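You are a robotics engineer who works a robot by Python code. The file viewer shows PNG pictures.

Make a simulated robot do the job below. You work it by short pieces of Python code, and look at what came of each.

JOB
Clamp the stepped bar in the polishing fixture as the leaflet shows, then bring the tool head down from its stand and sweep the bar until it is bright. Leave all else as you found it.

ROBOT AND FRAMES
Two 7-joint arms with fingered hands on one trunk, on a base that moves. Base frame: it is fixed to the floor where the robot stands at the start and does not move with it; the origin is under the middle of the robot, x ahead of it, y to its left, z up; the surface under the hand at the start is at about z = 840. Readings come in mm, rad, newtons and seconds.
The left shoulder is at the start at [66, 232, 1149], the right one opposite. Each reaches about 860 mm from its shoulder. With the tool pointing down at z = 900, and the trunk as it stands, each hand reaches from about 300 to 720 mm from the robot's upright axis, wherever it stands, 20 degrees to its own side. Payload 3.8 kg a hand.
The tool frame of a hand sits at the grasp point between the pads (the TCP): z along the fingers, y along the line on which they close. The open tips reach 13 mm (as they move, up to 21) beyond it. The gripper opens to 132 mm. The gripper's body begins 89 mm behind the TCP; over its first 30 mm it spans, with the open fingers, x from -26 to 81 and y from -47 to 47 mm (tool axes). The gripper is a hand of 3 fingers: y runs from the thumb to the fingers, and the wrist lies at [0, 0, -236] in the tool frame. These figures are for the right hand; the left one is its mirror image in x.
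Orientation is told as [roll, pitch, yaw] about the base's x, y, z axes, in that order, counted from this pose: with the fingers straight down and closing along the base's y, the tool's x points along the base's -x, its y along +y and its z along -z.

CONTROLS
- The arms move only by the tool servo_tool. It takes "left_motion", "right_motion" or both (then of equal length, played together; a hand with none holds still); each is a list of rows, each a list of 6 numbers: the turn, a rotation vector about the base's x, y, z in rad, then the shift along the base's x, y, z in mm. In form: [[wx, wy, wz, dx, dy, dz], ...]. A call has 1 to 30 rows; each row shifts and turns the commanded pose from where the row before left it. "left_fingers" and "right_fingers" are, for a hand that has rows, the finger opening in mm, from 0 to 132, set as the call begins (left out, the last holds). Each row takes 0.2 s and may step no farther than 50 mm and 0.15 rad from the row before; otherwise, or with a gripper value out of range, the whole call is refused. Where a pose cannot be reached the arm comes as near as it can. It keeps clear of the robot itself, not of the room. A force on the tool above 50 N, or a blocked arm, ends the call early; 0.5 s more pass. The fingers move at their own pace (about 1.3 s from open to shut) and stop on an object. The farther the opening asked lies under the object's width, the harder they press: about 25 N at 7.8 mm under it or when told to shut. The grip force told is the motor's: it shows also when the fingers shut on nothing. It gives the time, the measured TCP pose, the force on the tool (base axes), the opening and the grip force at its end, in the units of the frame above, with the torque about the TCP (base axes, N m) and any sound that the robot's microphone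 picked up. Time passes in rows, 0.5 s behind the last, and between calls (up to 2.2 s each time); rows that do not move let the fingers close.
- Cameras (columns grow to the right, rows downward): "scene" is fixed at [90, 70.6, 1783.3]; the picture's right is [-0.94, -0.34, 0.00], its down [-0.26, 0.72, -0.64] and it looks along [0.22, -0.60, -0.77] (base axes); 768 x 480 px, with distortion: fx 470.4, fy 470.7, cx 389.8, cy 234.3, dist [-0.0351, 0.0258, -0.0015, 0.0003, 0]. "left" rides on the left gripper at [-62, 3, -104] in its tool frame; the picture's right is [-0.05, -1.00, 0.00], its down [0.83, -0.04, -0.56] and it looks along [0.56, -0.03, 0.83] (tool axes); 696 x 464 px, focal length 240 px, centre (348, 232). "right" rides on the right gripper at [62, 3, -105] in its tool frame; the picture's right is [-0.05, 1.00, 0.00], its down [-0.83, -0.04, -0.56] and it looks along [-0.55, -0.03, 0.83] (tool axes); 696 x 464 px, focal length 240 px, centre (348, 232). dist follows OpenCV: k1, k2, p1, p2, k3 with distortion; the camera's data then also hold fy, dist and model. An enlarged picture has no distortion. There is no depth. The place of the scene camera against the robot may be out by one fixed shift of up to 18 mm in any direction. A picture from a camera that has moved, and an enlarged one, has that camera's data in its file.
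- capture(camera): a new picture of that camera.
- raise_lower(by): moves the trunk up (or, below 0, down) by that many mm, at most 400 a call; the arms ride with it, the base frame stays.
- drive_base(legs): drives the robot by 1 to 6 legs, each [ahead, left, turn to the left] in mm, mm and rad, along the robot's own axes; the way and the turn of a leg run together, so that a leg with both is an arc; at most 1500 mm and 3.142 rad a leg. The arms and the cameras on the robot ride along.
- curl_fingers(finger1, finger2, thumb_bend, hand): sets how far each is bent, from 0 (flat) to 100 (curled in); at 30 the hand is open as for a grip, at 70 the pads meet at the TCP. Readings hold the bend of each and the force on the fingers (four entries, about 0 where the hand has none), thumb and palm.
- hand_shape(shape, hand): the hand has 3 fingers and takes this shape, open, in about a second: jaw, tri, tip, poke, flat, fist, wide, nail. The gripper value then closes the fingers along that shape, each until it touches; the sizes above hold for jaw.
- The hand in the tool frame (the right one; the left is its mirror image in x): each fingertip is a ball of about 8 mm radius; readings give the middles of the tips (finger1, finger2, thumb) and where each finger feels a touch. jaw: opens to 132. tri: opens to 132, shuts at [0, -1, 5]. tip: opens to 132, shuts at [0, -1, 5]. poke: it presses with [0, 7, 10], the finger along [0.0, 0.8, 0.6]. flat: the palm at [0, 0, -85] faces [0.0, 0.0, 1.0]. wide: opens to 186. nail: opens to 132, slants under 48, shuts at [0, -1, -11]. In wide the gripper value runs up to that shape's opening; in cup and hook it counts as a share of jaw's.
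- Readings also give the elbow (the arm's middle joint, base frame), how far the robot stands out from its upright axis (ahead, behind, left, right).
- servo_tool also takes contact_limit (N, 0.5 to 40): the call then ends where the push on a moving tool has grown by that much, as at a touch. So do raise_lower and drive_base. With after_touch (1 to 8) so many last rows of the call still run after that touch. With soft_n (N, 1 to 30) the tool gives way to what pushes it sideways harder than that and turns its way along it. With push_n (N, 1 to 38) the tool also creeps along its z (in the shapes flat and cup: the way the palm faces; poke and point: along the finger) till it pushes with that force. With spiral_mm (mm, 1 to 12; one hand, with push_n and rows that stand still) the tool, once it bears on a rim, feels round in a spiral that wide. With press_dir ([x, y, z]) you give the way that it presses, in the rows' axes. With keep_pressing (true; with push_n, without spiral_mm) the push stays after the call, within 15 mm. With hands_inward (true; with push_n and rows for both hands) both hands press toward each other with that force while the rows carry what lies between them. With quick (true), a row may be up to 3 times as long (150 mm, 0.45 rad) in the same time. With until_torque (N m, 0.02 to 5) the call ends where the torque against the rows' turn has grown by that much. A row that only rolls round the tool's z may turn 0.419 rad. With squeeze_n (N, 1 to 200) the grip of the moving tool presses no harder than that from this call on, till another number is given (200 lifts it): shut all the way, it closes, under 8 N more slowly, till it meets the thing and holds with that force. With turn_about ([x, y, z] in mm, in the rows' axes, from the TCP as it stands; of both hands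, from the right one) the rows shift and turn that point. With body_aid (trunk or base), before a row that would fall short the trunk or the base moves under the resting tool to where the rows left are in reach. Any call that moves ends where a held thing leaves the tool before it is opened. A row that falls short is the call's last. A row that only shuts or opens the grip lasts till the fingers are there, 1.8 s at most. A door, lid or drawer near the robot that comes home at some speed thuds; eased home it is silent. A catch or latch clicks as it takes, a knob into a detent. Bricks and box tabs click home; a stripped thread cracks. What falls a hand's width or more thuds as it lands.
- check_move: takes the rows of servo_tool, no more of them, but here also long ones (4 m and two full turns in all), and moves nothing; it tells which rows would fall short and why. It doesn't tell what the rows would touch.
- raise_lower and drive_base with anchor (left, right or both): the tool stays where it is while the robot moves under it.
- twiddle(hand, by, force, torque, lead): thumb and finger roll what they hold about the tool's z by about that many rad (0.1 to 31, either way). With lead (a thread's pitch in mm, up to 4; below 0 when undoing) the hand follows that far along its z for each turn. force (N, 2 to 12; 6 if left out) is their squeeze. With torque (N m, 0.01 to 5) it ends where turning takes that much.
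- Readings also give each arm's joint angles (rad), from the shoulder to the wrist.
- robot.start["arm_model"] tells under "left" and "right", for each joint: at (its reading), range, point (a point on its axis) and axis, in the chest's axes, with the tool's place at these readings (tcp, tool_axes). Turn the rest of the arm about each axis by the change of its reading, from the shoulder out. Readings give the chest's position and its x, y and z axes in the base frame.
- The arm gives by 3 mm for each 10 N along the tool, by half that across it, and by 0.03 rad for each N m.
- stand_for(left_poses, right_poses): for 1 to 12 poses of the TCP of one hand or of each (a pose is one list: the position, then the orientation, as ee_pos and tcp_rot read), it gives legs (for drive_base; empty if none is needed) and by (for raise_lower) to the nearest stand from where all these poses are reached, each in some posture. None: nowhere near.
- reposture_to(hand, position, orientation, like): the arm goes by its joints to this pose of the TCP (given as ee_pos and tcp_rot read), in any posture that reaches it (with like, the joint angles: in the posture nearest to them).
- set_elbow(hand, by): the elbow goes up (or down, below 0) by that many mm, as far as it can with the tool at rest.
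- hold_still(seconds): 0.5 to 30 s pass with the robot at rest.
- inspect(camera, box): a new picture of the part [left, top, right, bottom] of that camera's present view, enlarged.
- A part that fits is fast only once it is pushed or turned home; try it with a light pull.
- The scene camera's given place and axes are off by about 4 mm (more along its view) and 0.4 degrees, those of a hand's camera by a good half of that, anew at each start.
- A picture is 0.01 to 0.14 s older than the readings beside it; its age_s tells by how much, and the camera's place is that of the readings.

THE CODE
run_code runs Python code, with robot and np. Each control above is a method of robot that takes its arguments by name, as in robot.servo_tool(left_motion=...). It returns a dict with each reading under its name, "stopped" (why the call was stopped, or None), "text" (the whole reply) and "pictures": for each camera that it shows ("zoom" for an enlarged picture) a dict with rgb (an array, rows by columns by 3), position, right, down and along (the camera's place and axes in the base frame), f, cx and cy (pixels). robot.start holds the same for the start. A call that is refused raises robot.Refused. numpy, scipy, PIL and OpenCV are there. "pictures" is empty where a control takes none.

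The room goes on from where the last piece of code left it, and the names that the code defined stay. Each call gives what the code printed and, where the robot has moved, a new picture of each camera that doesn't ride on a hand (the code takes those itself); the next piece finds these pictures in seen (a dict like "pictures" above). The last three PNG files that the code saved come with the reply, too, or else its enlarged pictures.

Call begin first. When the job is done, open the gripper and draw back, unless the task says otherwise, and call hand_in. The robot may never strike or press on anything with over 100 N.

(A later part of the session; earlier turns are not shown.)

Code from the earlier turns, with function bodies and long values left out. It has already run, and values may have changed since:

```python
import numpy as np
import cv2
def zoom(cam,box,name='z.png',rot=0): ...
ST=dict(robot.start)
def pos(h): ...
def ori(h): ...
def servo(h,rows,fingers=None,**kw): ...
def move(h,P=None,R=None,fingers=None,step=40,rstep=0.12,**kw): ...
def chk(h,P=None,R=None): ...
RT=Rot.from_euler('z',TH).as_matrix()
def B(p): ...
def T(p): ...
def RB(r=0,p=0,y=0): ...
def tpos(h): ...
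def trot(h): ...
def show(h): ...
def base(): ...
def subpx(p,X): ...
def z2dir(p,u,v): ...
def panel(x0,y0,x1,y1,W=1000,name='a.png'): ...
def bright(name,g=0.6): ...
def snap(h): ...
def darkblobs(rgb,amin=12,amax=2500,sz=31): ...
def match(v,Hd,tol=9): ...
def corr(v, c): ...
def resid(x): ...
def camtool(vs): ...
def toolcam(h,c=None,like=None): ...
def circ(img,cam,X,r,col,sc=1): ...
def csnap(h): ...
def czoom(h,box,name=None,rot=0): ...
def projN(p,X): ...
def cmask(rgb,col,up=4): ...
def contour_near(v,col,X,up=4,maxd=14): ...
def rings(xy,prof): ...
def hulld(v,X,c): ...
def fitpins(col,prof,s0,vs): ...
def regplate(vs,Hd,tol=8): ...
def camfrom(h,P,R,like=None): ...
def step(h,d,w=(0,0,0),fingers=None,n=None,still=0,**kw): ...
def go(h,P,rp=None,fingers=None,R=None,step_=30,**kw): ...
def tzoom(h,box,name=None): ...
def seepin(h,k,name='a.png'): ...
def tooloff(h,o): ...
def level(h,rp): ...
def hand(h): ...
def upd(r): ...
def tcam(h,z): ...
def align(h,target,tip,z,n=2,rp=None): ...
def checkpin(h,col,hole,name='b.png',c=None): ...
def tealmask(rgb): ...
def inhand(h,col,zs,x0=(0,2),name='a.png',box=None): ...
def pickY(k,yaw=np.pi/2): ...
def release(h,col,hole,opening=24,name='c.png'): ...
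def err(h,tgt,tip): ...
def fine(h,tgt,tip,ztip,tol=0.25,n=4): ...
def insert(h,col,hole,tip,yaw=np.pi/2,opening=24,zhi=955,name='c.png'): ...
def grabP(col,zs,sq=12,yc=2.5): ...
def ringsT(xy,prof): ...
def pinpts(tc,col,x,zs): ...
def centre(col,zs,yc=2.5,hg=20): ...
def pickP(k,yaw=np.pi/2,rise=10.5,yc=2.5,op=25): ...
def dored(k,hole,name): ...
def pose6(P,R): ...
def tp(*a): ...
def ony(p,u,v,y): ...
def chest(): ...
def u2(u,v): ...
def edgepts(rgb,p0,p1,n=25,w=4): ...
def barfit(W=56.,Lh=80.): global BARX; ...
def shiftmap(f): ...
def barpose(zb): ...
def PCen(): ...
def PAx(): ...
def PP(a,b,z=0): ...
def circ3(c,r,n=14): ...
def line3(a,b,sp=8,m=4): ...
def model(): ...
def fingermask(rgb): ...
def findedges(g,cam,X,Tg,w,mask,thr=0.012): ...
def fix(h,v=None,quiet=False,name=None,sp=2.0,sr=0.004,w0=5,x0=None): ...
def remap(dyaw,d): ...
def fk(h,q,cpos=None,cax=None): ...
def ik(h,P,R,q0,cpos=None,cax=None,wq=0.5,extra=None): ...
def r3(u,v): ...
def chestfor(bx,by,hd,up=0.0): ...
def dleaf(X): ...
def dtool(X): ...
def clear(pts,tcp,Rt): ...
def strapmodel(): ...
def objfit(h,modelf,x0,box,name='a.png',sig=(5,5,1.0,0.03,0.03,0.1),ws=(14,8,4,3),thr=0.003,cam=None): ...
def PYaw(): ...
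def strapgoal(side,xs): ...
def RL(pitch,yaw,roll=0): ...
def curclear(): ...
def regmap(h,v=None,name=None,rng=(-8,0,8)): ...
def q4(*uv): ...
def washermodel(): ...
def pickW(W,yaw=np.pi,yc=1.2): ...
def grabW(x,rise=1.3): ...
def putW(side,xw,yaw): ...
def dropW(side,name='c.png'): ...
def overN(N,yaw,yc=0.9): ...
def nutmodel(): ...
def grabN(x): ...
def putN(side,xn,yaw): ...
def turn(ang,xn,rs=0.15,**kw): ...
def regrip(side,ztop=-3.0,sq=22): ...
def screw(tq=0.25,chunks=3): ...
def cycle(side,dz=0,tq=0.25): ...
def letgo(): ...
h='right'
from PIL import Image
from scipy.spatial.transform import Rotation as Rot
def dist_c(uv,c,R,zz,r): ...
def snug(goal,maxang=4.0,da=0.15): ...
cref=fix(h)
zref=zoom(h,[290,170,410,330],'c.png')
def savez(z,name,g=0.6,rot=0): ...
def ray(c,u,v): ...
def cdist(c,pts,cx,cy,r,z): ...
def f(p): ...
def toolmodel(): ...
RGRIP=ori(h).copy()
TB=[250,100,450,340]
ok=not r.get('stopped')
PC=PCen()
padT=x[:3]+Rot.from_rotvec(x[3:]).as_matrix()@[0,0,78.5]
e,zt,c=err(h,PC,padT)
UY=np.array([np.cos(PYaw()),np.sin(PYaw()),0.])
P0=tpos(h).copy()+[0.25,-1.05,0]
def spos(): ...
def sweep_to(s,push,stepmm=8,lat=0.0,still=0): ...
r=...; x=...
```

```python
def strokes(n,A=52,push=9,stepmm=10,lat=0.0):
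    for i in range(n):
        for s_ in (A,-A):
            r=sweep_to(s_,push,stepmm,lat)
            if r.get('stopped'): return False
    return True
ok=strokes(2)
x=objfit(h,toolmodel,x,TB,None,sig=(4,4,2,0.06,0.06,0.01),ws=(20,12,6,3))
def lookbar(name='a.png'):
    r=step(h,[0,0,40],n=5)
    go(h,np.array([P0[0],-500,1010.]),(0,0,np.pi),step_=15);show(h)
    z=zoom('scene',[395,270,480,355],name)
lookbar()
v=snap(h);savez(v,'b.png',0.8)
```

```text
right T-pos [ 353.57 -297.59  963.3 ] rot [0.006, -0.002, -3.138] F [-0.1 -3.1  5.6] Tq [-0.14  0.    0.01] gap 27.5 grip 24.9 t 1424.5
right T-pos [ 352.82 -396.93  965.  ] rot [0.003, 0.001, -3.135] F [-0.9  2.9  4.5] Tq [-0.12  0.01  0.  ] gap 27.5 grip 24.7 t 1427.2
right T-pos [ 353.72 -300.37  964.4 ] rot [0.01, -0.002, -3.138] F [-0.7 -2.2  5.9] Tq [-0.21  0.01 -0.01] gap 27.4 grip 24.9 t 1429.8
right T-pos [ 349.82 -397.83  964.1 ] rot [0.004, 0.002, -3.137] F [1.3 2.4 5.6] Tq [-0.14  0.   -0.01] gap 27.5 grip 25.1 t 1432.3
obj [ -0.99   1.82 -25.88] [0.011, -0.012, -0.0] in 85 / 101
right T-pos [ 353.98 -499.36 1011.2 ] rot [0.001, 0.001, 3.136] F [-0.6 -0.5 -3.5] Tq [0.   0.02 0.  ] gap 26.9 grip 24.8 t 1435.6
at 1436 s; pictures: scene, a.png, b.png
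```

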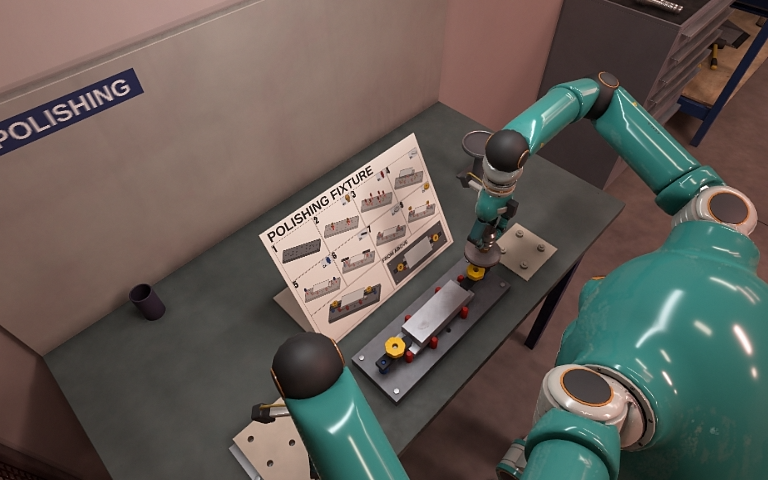

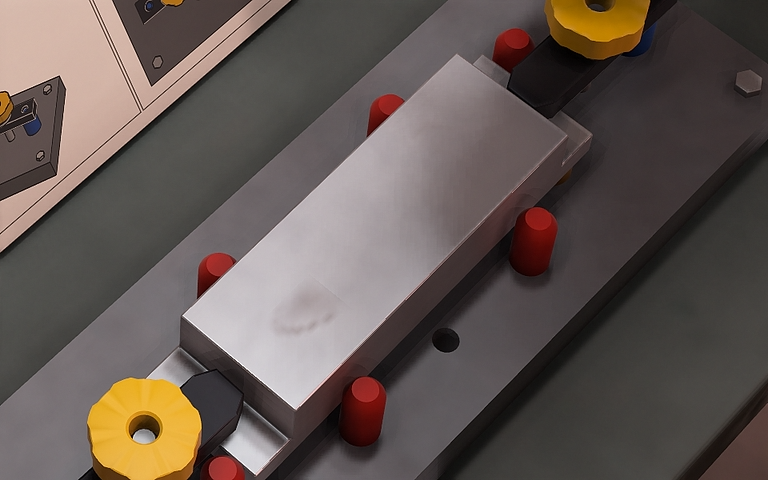

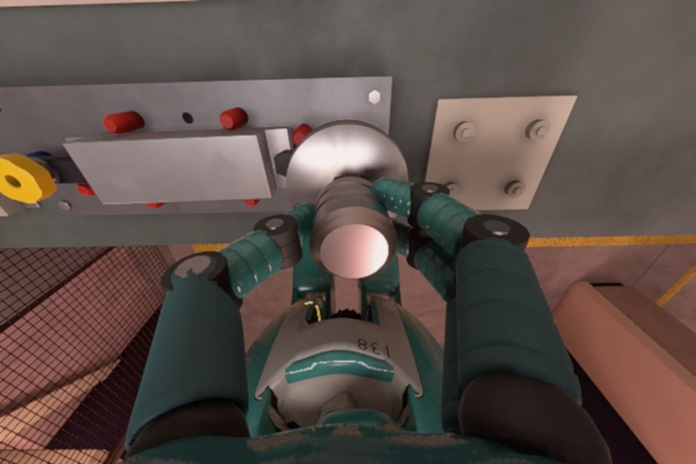

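```python
Rsw=RB(-0.012,0,np.pi)
go(h,np.r_[P0[:2],1000],R=Rsw,step_=15)
x=objfit(h,toolmodel,x,TB,None,sig=(4,4,2,0.06,0.06,0.01),ws=(20,12,6,3))
padT=x[:3]+Rot.from_rotvec(x[3:]).as_matrix()@[0,0,80.5]
e,zt,c=err(h,PC,padT);print(e,zt)
step(h,[e[0],e[1],-(zt-909.6-5)],n=4,still=1)
r=step(h,[0,0,-10],n=14,contact_limit=3.0);show(h)
e,zt,c=err(h,PC,padT);print(e,zt);P0=tpos(h)+[e[0],e[1],0]
ok=strokes(2,A=58,push=10)
if ok: ok=strokes(1,A=58,push=10,lat=7)
if ok: ok=strokes(1,A=58,push=10,lat=-7)
x=objfit(h,toolmodel,x,TB,'b.png',sig=(4,4,2,0.06,0.06,0.01),ws=(20,12,6,3))
sweep_to(0,8)
lookbar()
```

```text
obj [ -1.22   2.89 -25.21] [0.039, -0.007, 0.0] in 94 / 103
[ 1.96 -1.85] 943.3579104246526
STOPPED: stopped in row 9 (right hand): the force on the tool changed by as much as was asked; the commanded pose now lies on the row's line, as far along as the tool got
right T-pos [ 354.49 -350.41  966.4 ] rot [-0.017, -0.004, -3.137] F [ 0.2 -0.6 -2.4] Tq [-0.04  0.    0.01] gap 26.7 grip 25.2 t 1441.9
[-0.81  0.23] 911.0725100571051
right T-pos [ 355.21 -291.93  966.2 ] rot [-0.013, -0.005, -3.138] F [ 1.4 -3.1  4.7] Tq [-0.2  -0.    0.02] gap 27.4 grip 25.1 t 1443.5
right T-pos [ 350.41 -403.81  964.1 ] rot [-0.02, -0.001, -3.136] F [0.1 3.  6.9] Tq [-0.07  0.    0.01] gap 28.1 grip 24.8 t 1446.4
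right T-pos [ 356.65 -297.86  963.1 ] rot [-0.013, -0.005, -3.136] F [ 1.1 -2.8  6.5] Tq [-0.13  0.01 -0.01] gap 28.0 grip 24.5 t 1449.3
right T-pos [ 352.32 -403.18  964.2 ] rot [-0.018, -0.002, -3.137] F [0.3 3.3 6. ] Tq [-0.06  0.03 -0.03] gap 28.0 grip 24.4 t 1452.2
right T-pos [ 361.62 -295.75  965.3 ] rot [-0.011, -0.004, -3.138] F [ 0.6 -3.5  4.4] Tq [-0.19  0.03 -0.05] gap 28.1 grip 24.8 t 1455.0
right T-pos [ 360.71 -404.8   964.2 ] rot [-0.018, 0.001, -3.134] F [0.5 3.4 6.6] Tq [-0.07  0.01 -0.02] gap 28.1 grip 24.6 t 1457.8
right T-pos [ 348.18 -297.04  964.2 ] rot [-0.011, -0.005, -3.135] F [-0.8 -3.2  6.3] Tq [-0.24  0.01  0.03] gap 28.0 grip 25.2 t 1460.6
right T-pos [ 344.5  -402.84  963.7 ] rot [-0.02, -0.001, -3.136] F [0.9 3.7 7.6] Tq [-0.09 -0.01 -0.06] gap 28.0 grip 25.2 t 1463.4
obj [ -1.69   0.72 -25.95] [-0.003, -0.009, -0.0] in 93 / 101
right T-pos [ 353.14 -354.73  963.4 ] rot [-0.007, -0.002, -3.135] F [ 0.7 -2.9  2.8] Tq [-0.17  0.02  0.04] gap 27.8 grip 25.2 t 1465.3
right T-pos [ 351.69 -501.59 1010.4 ] rot [0.004, 0.0, 3.141] F [-0.2  0.4 -2.8] Tq [-0.03 -0.01  0.02] gap 26.2 grip 25.3 t 1469.4
at 1469 s; pictures: scene, b.png, a.png
```

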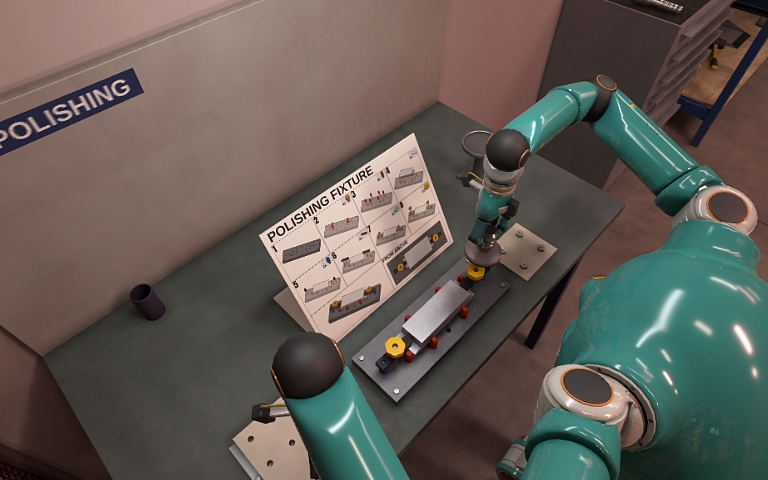

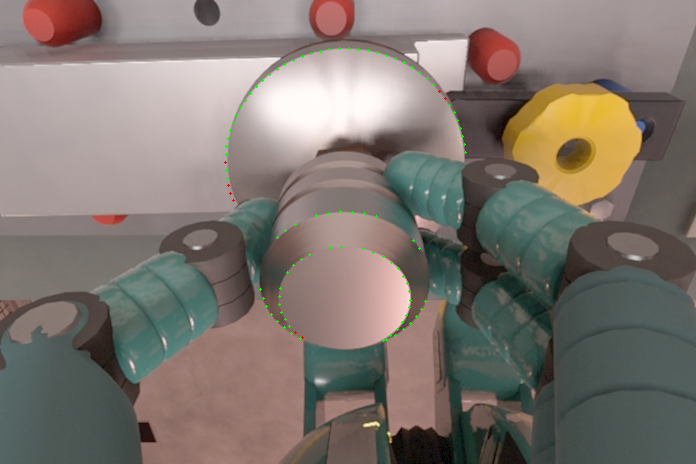

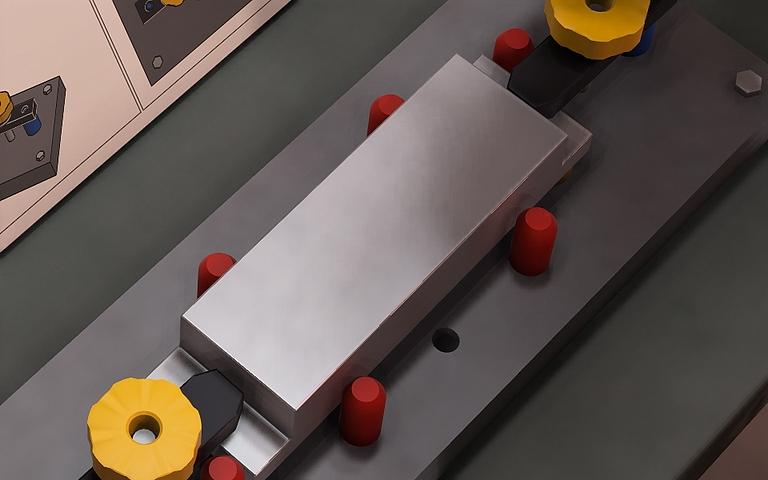

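```python
x=objfit(h,toolmodel,x,TB,None,sig=(4,4,2,0.06,0.06,0.01),ws=(20,12,6,3));hand(h)
def rect(cam,rgb,name=None,k=5):
    a=np.linspace(90,-90,180*k);b=np.linspace(36,-36,72*k);A_,B_=np.meshgrid(a,b)
    UX=np.array([UY[1],-UY[0],0]);Pn=PCen().copy();Pn[2]=909.6
    X=(Pn+A_[...,None]*UY+B_[...,None]*UX).reshape(-1,3)@RT.T
    q=projN(cam,X).reshape(A_.shape+(2,)).astype(np.float32)
    return cv2.remap(rgb,q[...,0],q[...,1],cv2.INTER_CUBIC)
def enh(im,gain=6):
    g=im.astype(np.float32).mean(2);g=cv2.GaussianBlur(g,(0,0),3)
    m=np.zeros(g.shape,np.float32);m[55:-55,65:-65]=1
    bl=cv2.GaussianBlur(g*m,(0,0),35)/np.maximum(cv2.GaussianBlur(m,(0,0),35),1e-3)
    return np.repeat(np.clip(128+(g/bl-1)*128*gain,0,255).astype(np.uint8)[...,None],3,2)
c=fix(h);z=zoom(h,[50,110,290,220],None);cz=camfrom(h,c['tcp'],c['R'],z);i1=rect(cz,z['rgb'])
cz0=camfrom(h,cref['tcp'],cref['R'],zref);i0=rect(cz0,zref['rgb'])
Image.fromarray(np.vstack([np.hstack([i0,enh(i0)]),np.hstack([i1,enh(i1)])])).save('b.png')
go(h,np.array([360,-660,1020.]),(0,0,np.pi),step_=15);show(h)
z=zoom('scene',[395,270,480,355],'a.png')
```

```text
obj [ -2.34   3.39 -25.04] [0.05, 0.013, 0.0] in 104 / 110
 tips [[12.1, 19.1, 5.7], [-12.0, 22.0, 6.0], [0.7, -19.6, 3.2]] ff [10.5, 13.5, 0.1, 0.1, 21.3, 0.0] touch [[8.5, 15.6, 4.7], [-9.9, 17.0, 6.0], [0.0, -14.5, 2.4]]
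fix n 99 / 125 tcp [ 351.54 -501.66 1010.5 ] rot [0.004, 0.0007, 3.1375] vs read [-0.16 -0.07  0.1 ] [ 0.  -0.7 -3.5]
code163:12: RuntimeWarning: invalid value encountered in divide
  return np.repeat(np.clip(128+(g/bl-1)*128*gain,0,255).astype(np.uint8)[...,None],3,2)
code163:12: RuntimeWarning: invalid value encountered in cast
  return np.repeat(np.clip(128+(g/bl-1)*128*gain,0,255).astype(np.uint8)[...,None],3,2)
right T-pos [ 360.49 -659.85 1020.5 ] rot [0.003, 0.002, 3.141] F [ 0.3 -0.3 -3.9] Tq [-0.01 -0.   -0.03] gap 26.5 grip 24.8 t 1472.1
at 1472 s; pictures: scene, b.png, a.png
```

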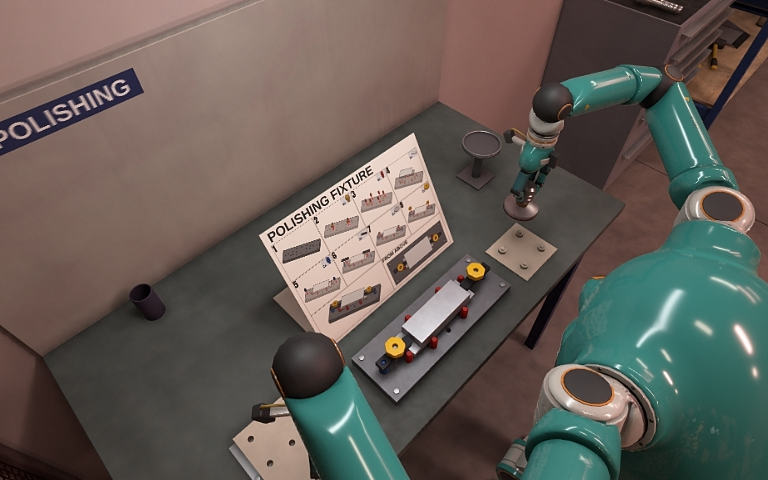

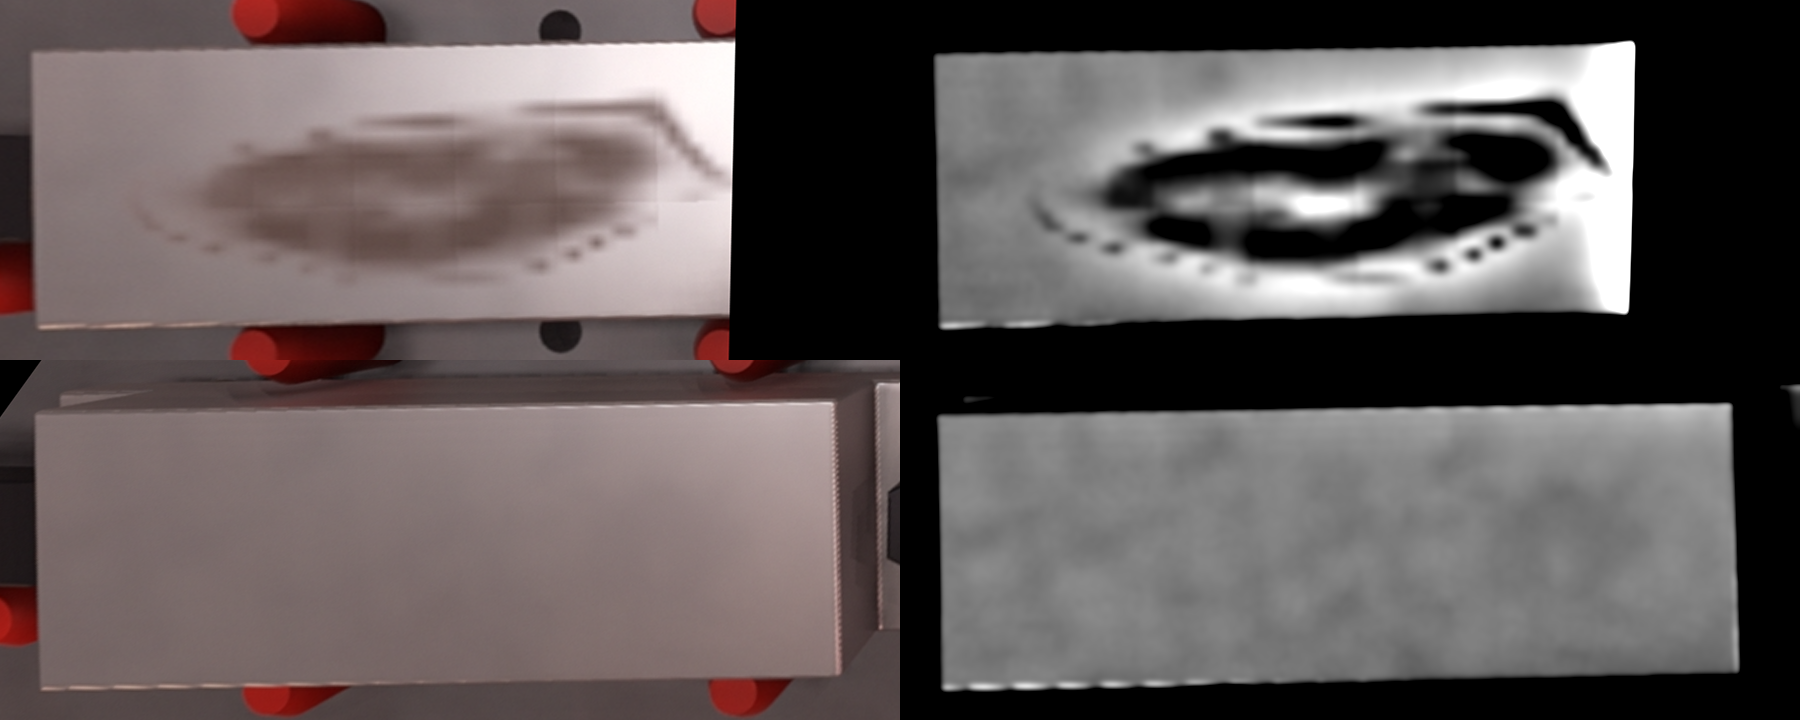

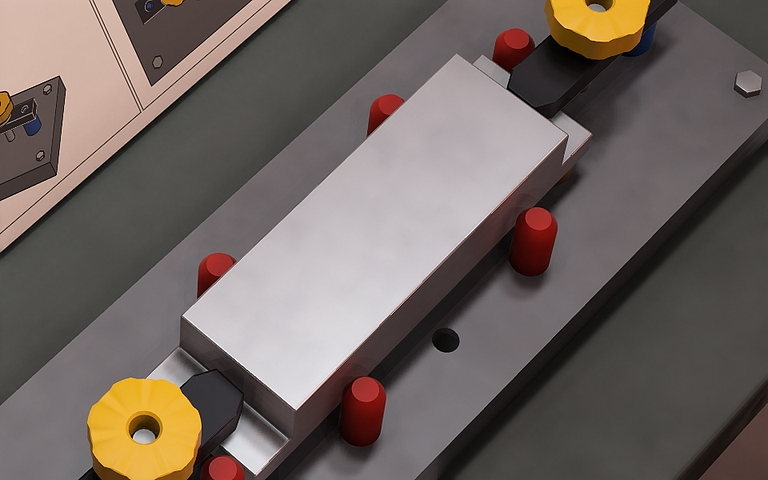

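```python
zsA=z
go(h,np.array([P0[0],-520,1005.]),R=Rsw,step_=20)
go(h,np.r_[P0[:2],1000],R=Rsw,step_=20)
x=objfit(h,toolmodel,x,TB,None,sig=(4,4,2,0.06,0.06,0.01),ws=(20,12,6,3))
padT=x[:3]+Rot.from_rotvec(x[3:]).as_matrix()@[0,0,80.5]
e,zt,c=err(h,PC,padT);print(e,zt)
step(h,[e[0],e[1],-(zt-909.6-5)],n=4,still=1)
r=step(h,[0,0,-10],n=14,contact_limit=3.0);show(h)
e,zt,c=err(h,PC,padT);print(e,zt);P0=tpos(h)+[e[0],e[1],0]
ok=strokes(2,A=58,push=10)
x=objfit(h,toolmodel,x,TB,None,sig=(4,4,2,0.06,0.06,0.01),ws=(20,12,6,3))
sweep_to(0,8)
lookbar('c.png')
c=fix(h);z=zoom(h,[50,110,290,220],None);cz=camfrom(h,c['tcp'],c['R'],z);i2=rect(cz,z['rgb'])
Image.fromarray(np.vstack([np.hstack([i1,enh(i1,12)]),np.hstack([i2,enh(i2,12)])])).save('b.png')
x=objfit(h,toolmodel,x,TB,None,sig=(4,4,2,0.06,0.06,0.01),ws=(20,12,6,3));hand(h)
```

```text
obj [ -2.33   2.99 -24.86] [0.053, 0.01, 0.0] in 95 / 109
[-0.95 -1.87] 944.0707774635076
STOPPED: stopped in row 10 (right hand): the force on the tool changed by as much as was asked; the commanded pose now lies on the row's line, as far along as the tool got
right T-pos [ 353.49 -351.84  965.7 ] rot [-0.01, 0.003, -3.137] F [-0.2 -1.  -3.3] Tq [ 0.02 -0.02  0.03] gap 26.2 grip 24.7 t 1480.0
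[-0.41  0.4 ] 910.7171566696617
right T-pos [ 354.98 -294.11  964.  ] rot [-0.003, 0.001, -3.14] F [ 0.1 -3.4  6.4] Tq [-0.19  0.    0.01] gap 26.6 grip 24.7 t 1481.7
right T-pos [ 351.54 -405.61  963.5 ] rot [-0.014, 0.006, -3.137] F [0.5 3.5 5.1] Tq [-0.05 -0.01 -0.02] gap 26.7 grip 24.7 t 1484.5
right T-pos [ 352.64 -298.44  963.1 ] rot [-0.005, 0.002, -3.14] F [-0.6 -2.4  5.5] Tq [-0.24  0.05  0.  ] gap 26.9 grip 25.2 t 1487.4
right T-pos [ 351.39 -406.    963.4 ] rot [-0.014, 0.006, -3.136] F [-0.7  3.4  7.6] Tq [-0.07  0.04 -0.02] gap 26.9 grip 25.3 t 1490.2
obj [ -1.79  -0.04 -25.95] [0.002, -0.014, -0.0] in 89 / 102
right T-pos [ 353.75 -354.13  963.3 ] rot [-0.001, 0.001, -3.138] F [-0.9 -2.2  4.9] Tq [-0.23  0.02  0.  ] gap 26.9 grip 25.2 t 1492.0
right T-pos [ 352.96 -499.27 1011.5 ] rot [-0.006, -0.001, -3.137] F [-0.   0.1 -4.8] Tq [0.01 0.01 0.03] gap 26.0 grip 25.3 t 1496.0
fix n 102 / 125 tcp [ 351.65 -499.88 1011.54] rot [-0.0081, 0.0008, -3.1384] vs read [-1.31 -0.61  0.04] [ 2.2 -1.8 -1.2]
obj [ -2.24   2.58 -25.27] [0.053, 0.002, 0.0] in 104 / 107
 tips [[11.4, 19.4, 5.2], [-12.3, 20.8, 5.7], [0.0, -20.9, 2.9]] ff [11.0, 12.9, 0.0, 0.0, 21.3, 0.0] touch [[9.5, 13.3, 4.8], [-10.1, 15.8, 5.1], [-0.4, -15.2, 2.7]]
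at 1496 s; pictures: scene, c.png, b.png
```

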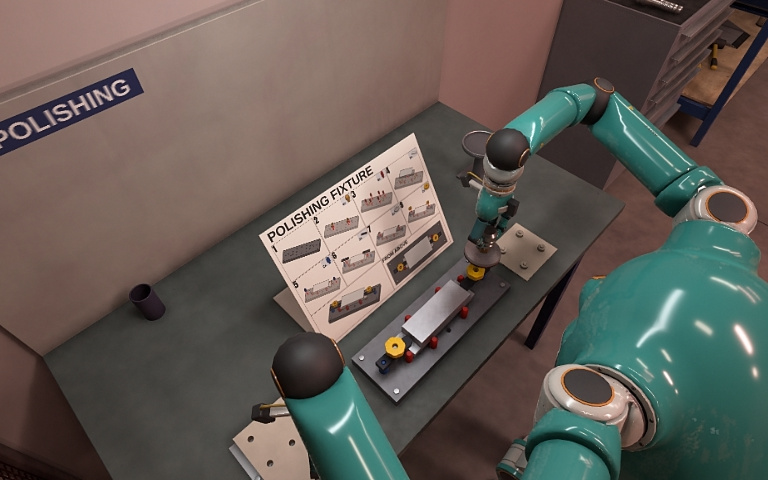

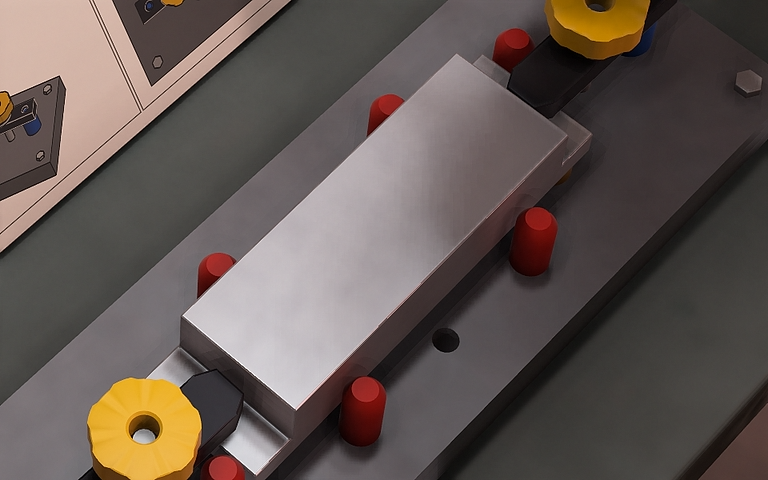

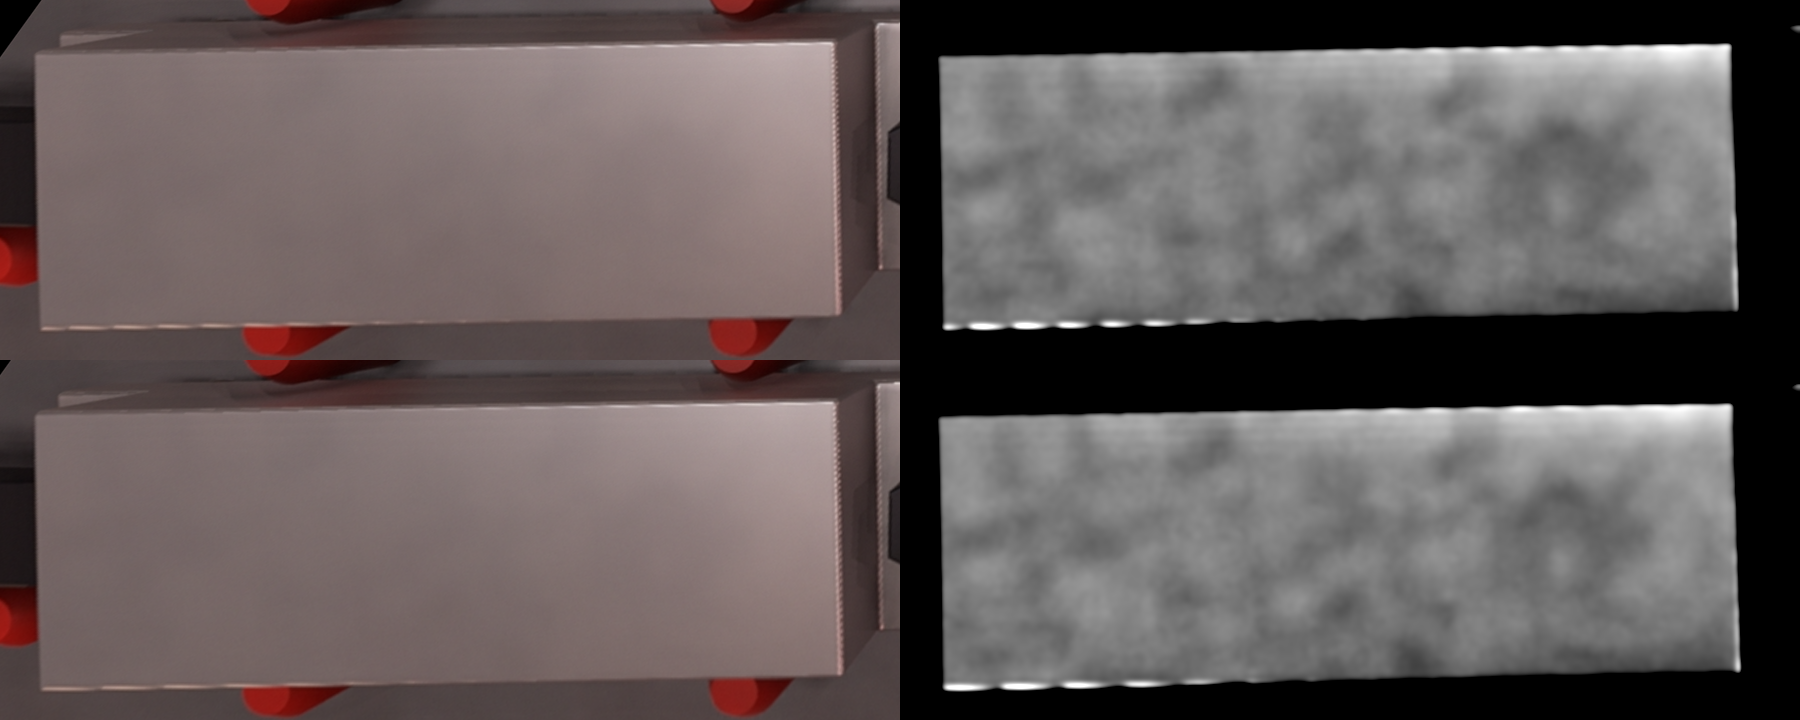

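```python
for P in ([355,-660,1025],[440,-770,1042],[565,-795,1042]):
    r=go(h,np.array(P,float),(0,0,np.pi),step_=15);show(h)
    if r.get('stopped'): break
x=objfit(h,toolmodel,x,TB,None,sig=(4,4,2,0.06,0.06,0.01),ws=(20,12,6,3))
Rt=Rot.from_rotvec([x[3],x[4],0]).as_matrix();Rp=RGRIP@Rt.T
padT=x[:3]+Rt@[0,0,80.5]
goal=np.array([569.8,-794.8,958.3+17])
r=go(h,goal-T(Rp@padT),R=Rp,step_=5);show(h)
x=objfit(h,toolmodel,x,TB,'a.png',sig=(4,4,2,0.06,0.06,0.01),ws=(20,12,6,3))
z=zoom('scene',[440,95,525,200],'c.png')
```

```text
right T-pos [ 354.66 -660.27 1023.8 ] rot [0.006, -0.003, 3.136] F [ 0.6 -0.5 -3.7] Tq [-0.04 -0.02  0.04] gap 26.0 grip 25.1 t 1498.7
right T-pos [ 438.56 -770.65 1042.5 ] rot [-0.003, 0.002, -3.137] F [-1.  -1.  -5.1] Tq [-0.03  0.03 -0.02] gap 26.6 grip 24.8 t 1501.3
right T-pos [ 565.19 -795.25 1042.3 ] rot [0.0, 0.0, 3.14] F [-0.3 -1.3 -4.6] Tq [ 0.01  0.02 -0.01] gap 26.5 grip 24.5 t 1503.9
obj [ -2.92   1.6  -25.24] [0.039, 0.022, 0.001] in 105 / 120
right T-pos [ 572.39 -793.46 1029.1 ] rot [0.043, -0.025, -3.136] F [-0.   0.5 -3.6] Tq [-0.01 -0.04  0.02] gap 26.5 grip 25.3 t 1505.0
obj [ -2.66   1.57 -25.73] [0.054, 0.052, 0.001] in 108 / 122
at 1505 s; pictures: scene, a.png, c.png
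```

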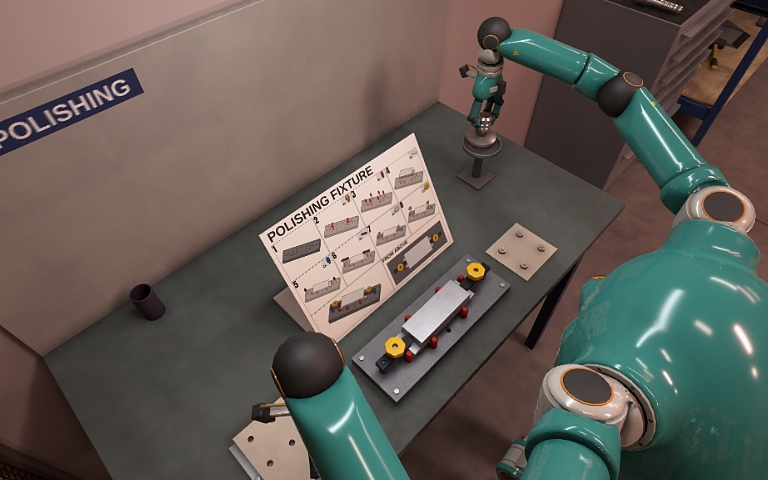

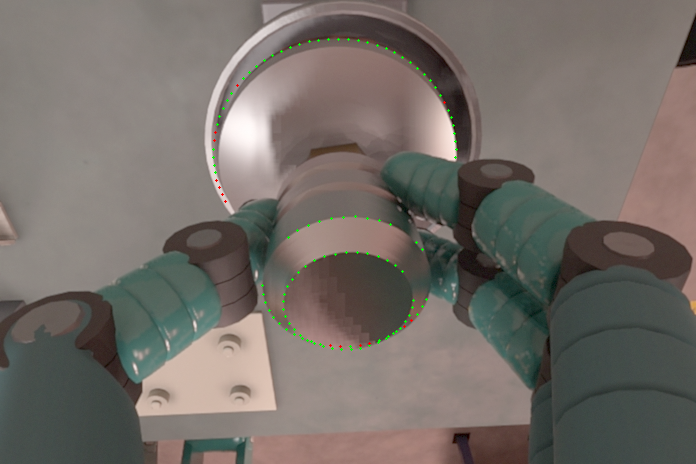

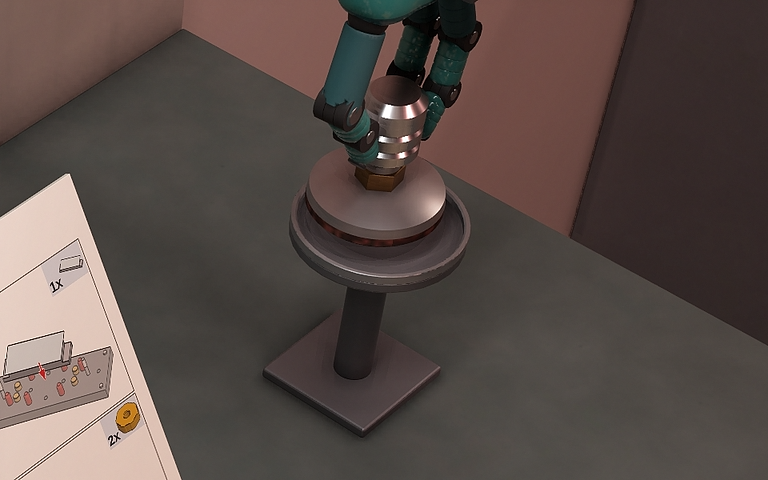

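```python
Rt=Rot.from_rotvec([x[3],x[4],0]).as_matrix();padT=x[:3]+Rt@[0,0,80.5]
pp=T(pos(h)+ori(h)@padT);print(pp)
step(h,[569.0-pp[0],-795.7-pp[1],-4],n=2,still=1)
r=step(h,[0,0,-17],n=22,contact_limit=4.0);show(h)
upd(robot.hold_still(seconds=0.6));show(h)
x=objfit(h,toolmodel,x,TB,'a.png',sig=(4,4,2,0.06,0.06,0.01),ws=(20,12,6,3))
Rt=Rot.from_rotvec([x[3],x[4],0]).as_matrix();padT=x[:3]+Rt@[0,0,80.5];print(T(pos(h)+ori(h)@padT),T(ori(h)@Rt[:,2]))
z=zoom('scene',[440,95,525,200],'c.png')
```

```text
[ 572.57 -793.03  974.47]
STOPPED: stopped in row 20 (right hand): the force on the tool changed by as much as was asked; the commanded pose now lies on the row's line, as far along as the tool got
right T-pos [ 569.19 -794.89 1013.2 ] rot [0.041, -0.025, -3.136] F [-0.4 -0.3 -1.7] Tq [ 0.06  0.03 -0.03] gap 26.6 grip 24.1 t 1510.1
right T-pos [ 569.29 -794.85 1013.2 ] rot [0.041, -0.025, -3.136] F [-0.6 -0.6 -1.7] Tq [0.03 0.03 0.01] gap 26.6 grip 24.8 t 1510.7
obj [ -2.36   1.09 -26.21] [0.055, 0.044, 0.001] in 102 / 114
[ 569.12 -793.7   959.  ] [ 0.02  0.01 -1.  ]
at 1511 s; pictures: scene, a.png, c.png
```

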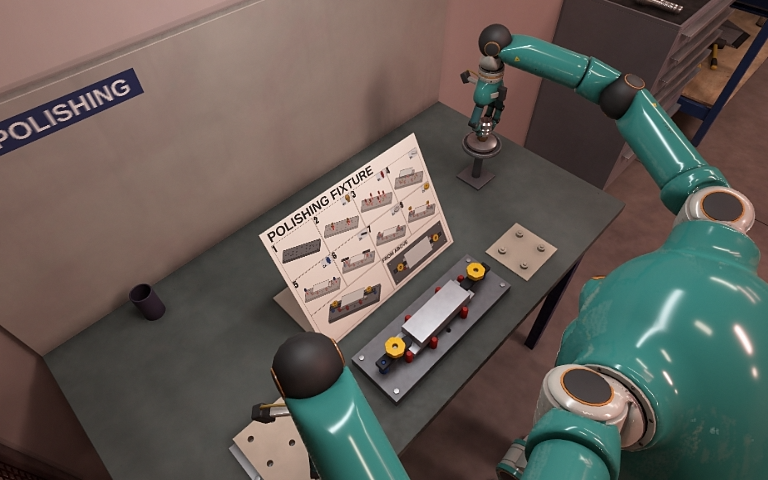

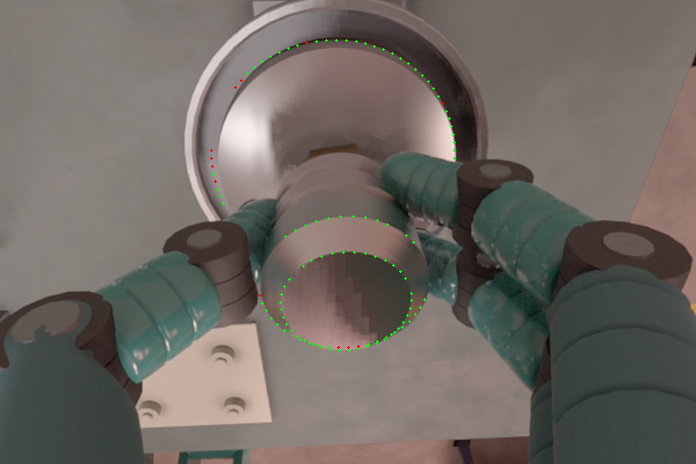

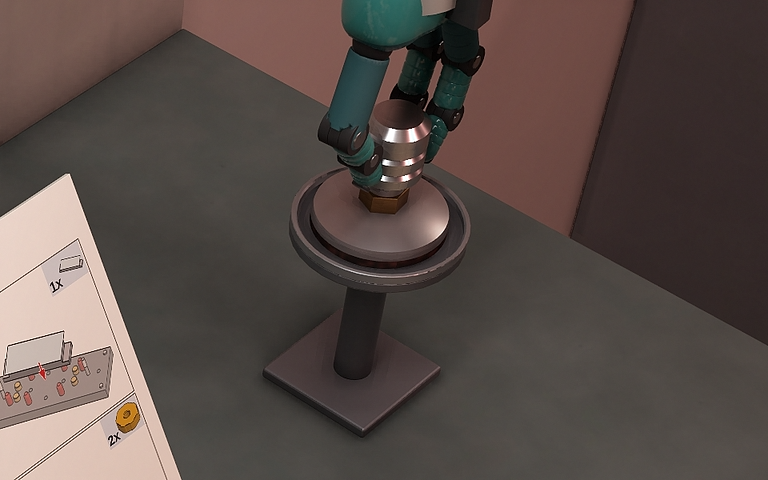

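```python
step(h,[0,0,-1.0],n=2,still=2);show(h)
servo(h,[[0]*6]*3,40);servo(h,[[0]*6]*3,66);show(h)
r=step(h,[0,0,65],n=6);print(r.get('stopped'))
go(h,np.array([440,-780,1075.]),(0,0,np.pi));show(h)
go(h,np.array([350,-660,1040.]),(0,0,2.4))
z=zoom('scene',[440,105,525,200],'c.png')
```

```text
right T-pos [ 569.42 -794.9  1013.2 ] rot [0.041, -0.025, -3.136] F [ 0.1  0.  -1.8] Tq [0.   0.02 0.04] gap 26.6 grip 25.2 t 1511.5
right T-pos [ 569.63 -796.12 1013.3 ] rot [0.042, -0.024, -3.136] F [ 0.   0.7 -0.5] Tq [ 0.02  0.01 -0.01] gap 65.6 grip 0.3 t 1514.3
None
right T-pos [ 440.54 -780.5  1074.3 ] rot [0.003, -0.0, 3.14] F [-0.8 -0.2  0.2] Tq [-0.02 -0.02  0.  ] gap 65.7 grip 0.3 t 1517.7
at 1520 s; pictures: scene, c.png
```

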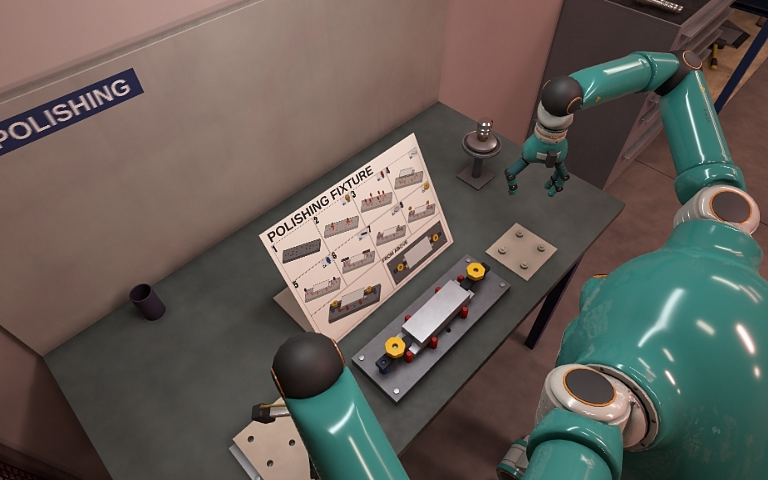

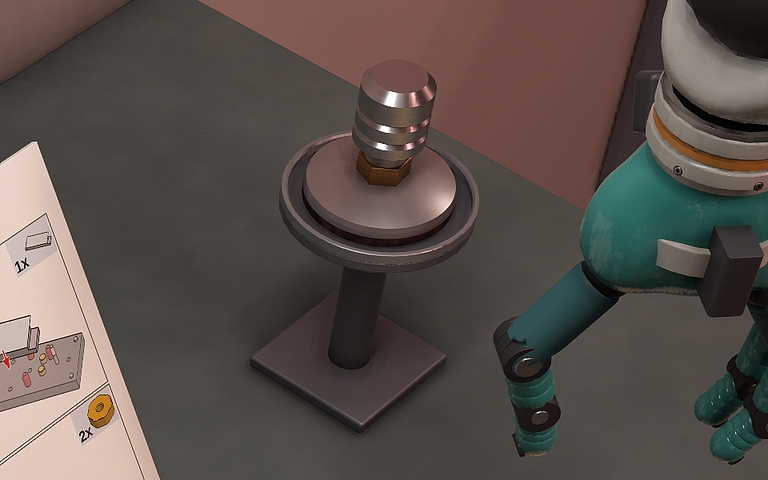

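```python
go(h,np.array([335,-520,1020.]),(0,0,np.pi),fingers=110)
go(h,np.array([345,-350,1010.]),(0,0,np.pi));show(h)
v=snap(h);z=zoom(h,[130,50,570,240],None);savez(z,'a.png',0.9)
Rs=RL(-0.5,0.0)
print(ST['right_joint angles'])
z=zoom('scene',[365,320,425,385],'b.png')
go(h,np.array([335,-520,1030.]),(0,0,np.pi))
go(h,np.array([300,-690,1050.]),(0,0,2.2))
z=zoom('scene',[345,245,520,405],'c.png')
```

```text
right T-pos [ 343.4  -349.12 1009.9 ] rot [0.0, -0.001, -3.141] F [-0.5 -0.   0.7] Tq [ 0.02 -0.01  0.01] gap 109.8 grip 0.0 t 1523.3
[2.21, 0.367, -1.3, 1.529, -1.288, 1.578, 0.054]
at 1527 s; pictures: scene, a.png, b.png, c.png
```

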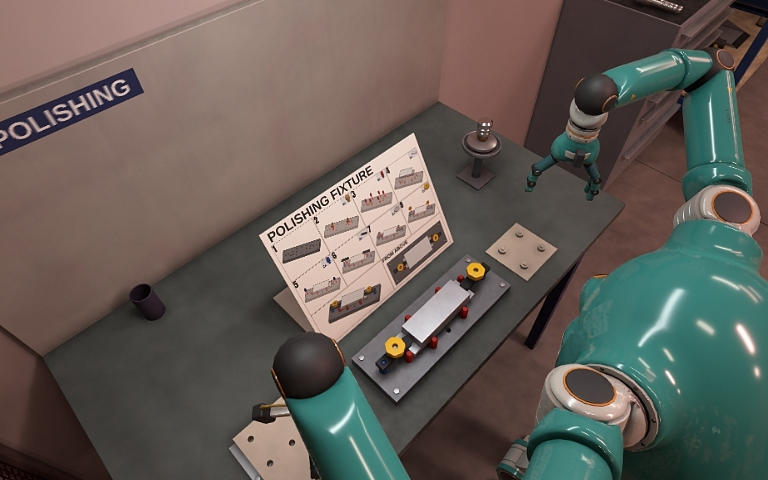

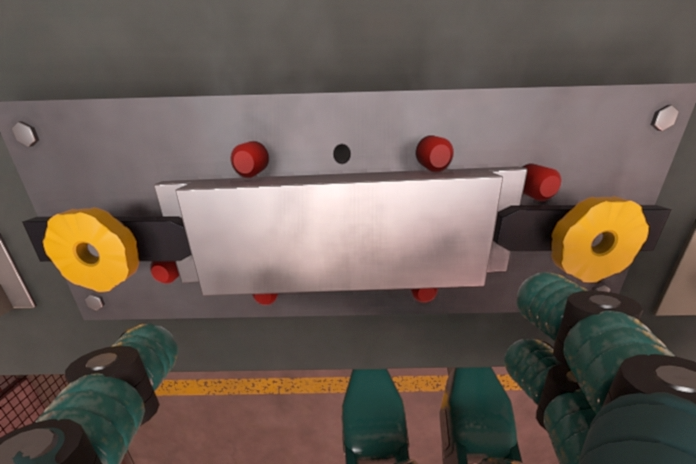

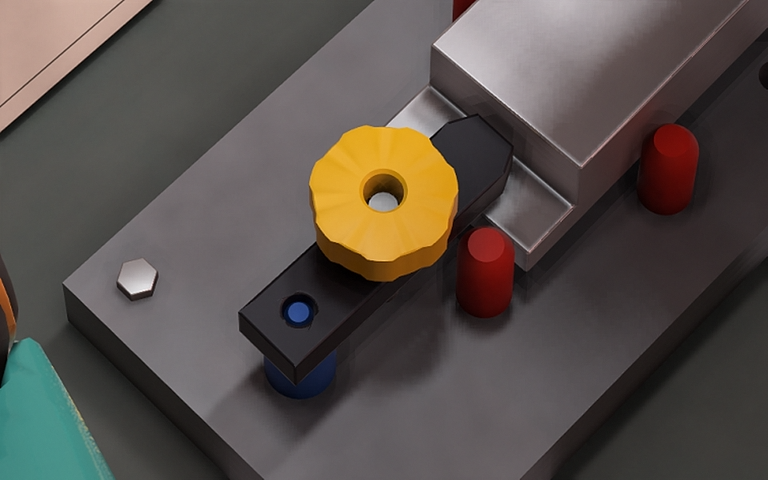

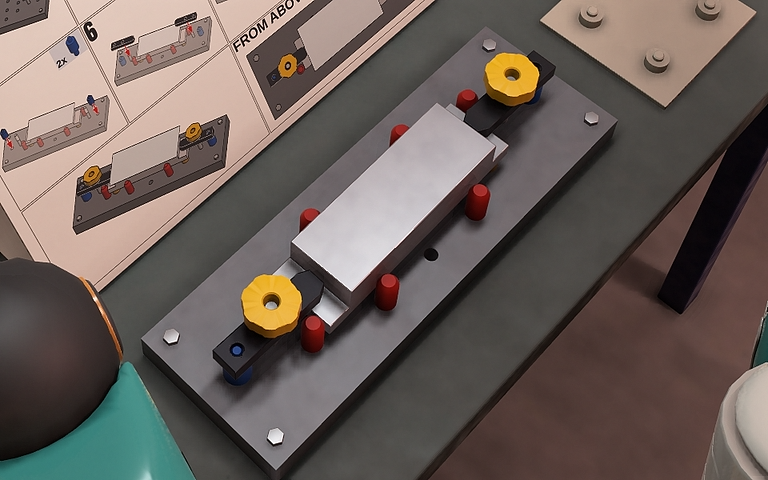

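```python
r=upd(robot.drive_base(legs=[[-170,0,0]]));print(r.get('stopped'));base();show('right');show('left')
upd(robot.hold_still(seconds=2.0))
a=robot.start['pictures']['scene']['rgb'];b=robot.capture(camera='scene')['pictures']['scene']['rgb']
Image.fromarray(np.vstack([a,b])).resize((1152,1440),Image.LANCZOS).save('a.png')
```

```text
None
base T [-203.79 -466.99] -0.03 trunk [-427.0, 54.0]
right T-pos [ 131.06 -685.87 1051.6 ] rot [0.005, -0.004, 2.196] F [0.7 0.6 1.1] Tq [-0.01 -0.   -0.02] gap 109.8 grip 0.0 t 1529.1
left T-pos [ 108.98    4.64 1077.8 ] rot [-0.003, 0.001, 0.799] F [-0.2  1.   0.1] Tq [-0.03  0.02  0.02] gap 59.9 grip 0.2 t 1529.1
at 1531 s; pictures: scene, a.png
```

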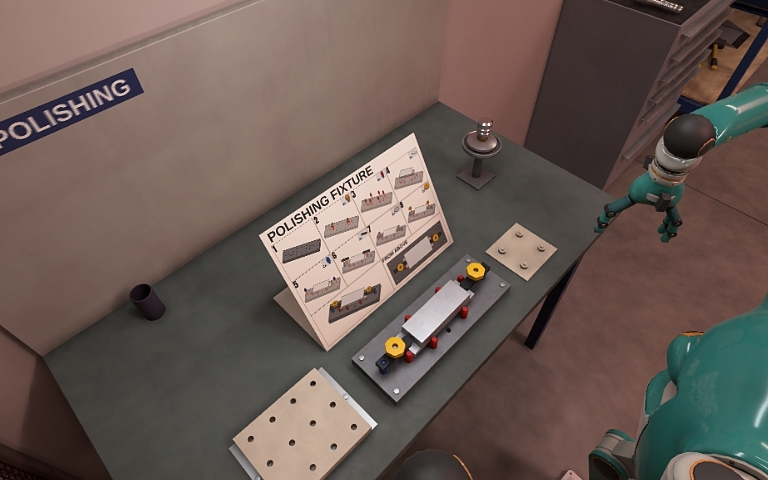

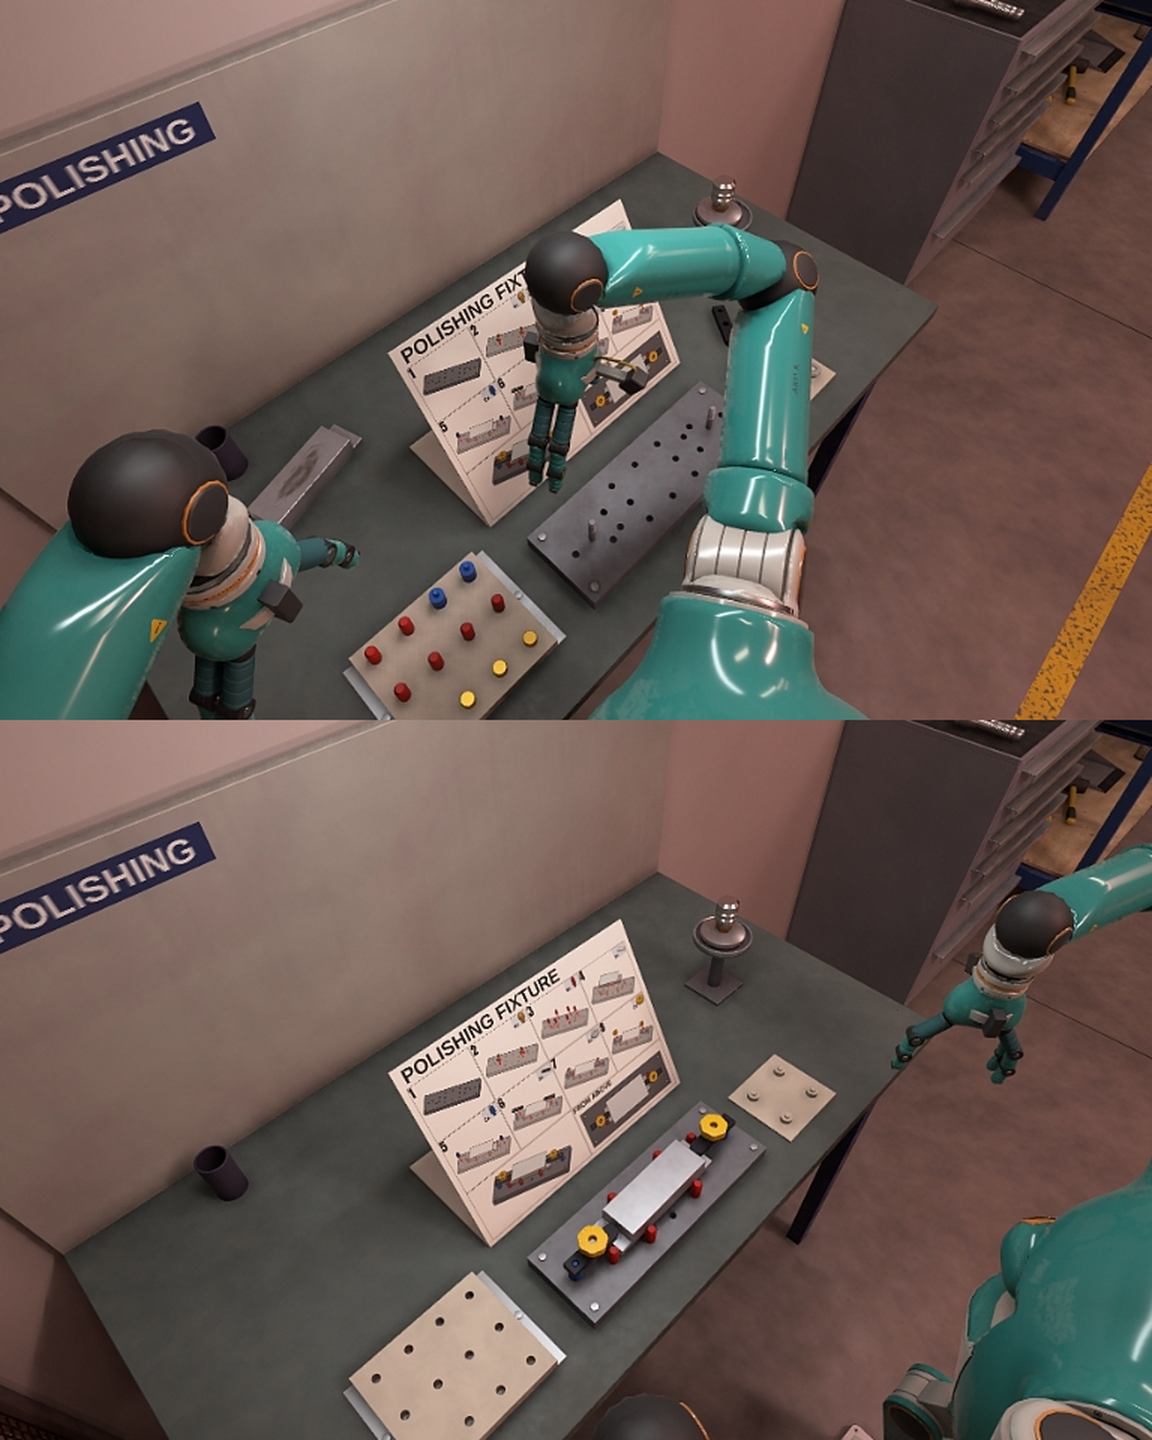

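```python
z=zoom('scene',[520,420,640,480],'a.png')
v=snap('left');savez(v,'b.png',0.8)
```

```text
at 1531 s; pictures: a.png, b.png
```

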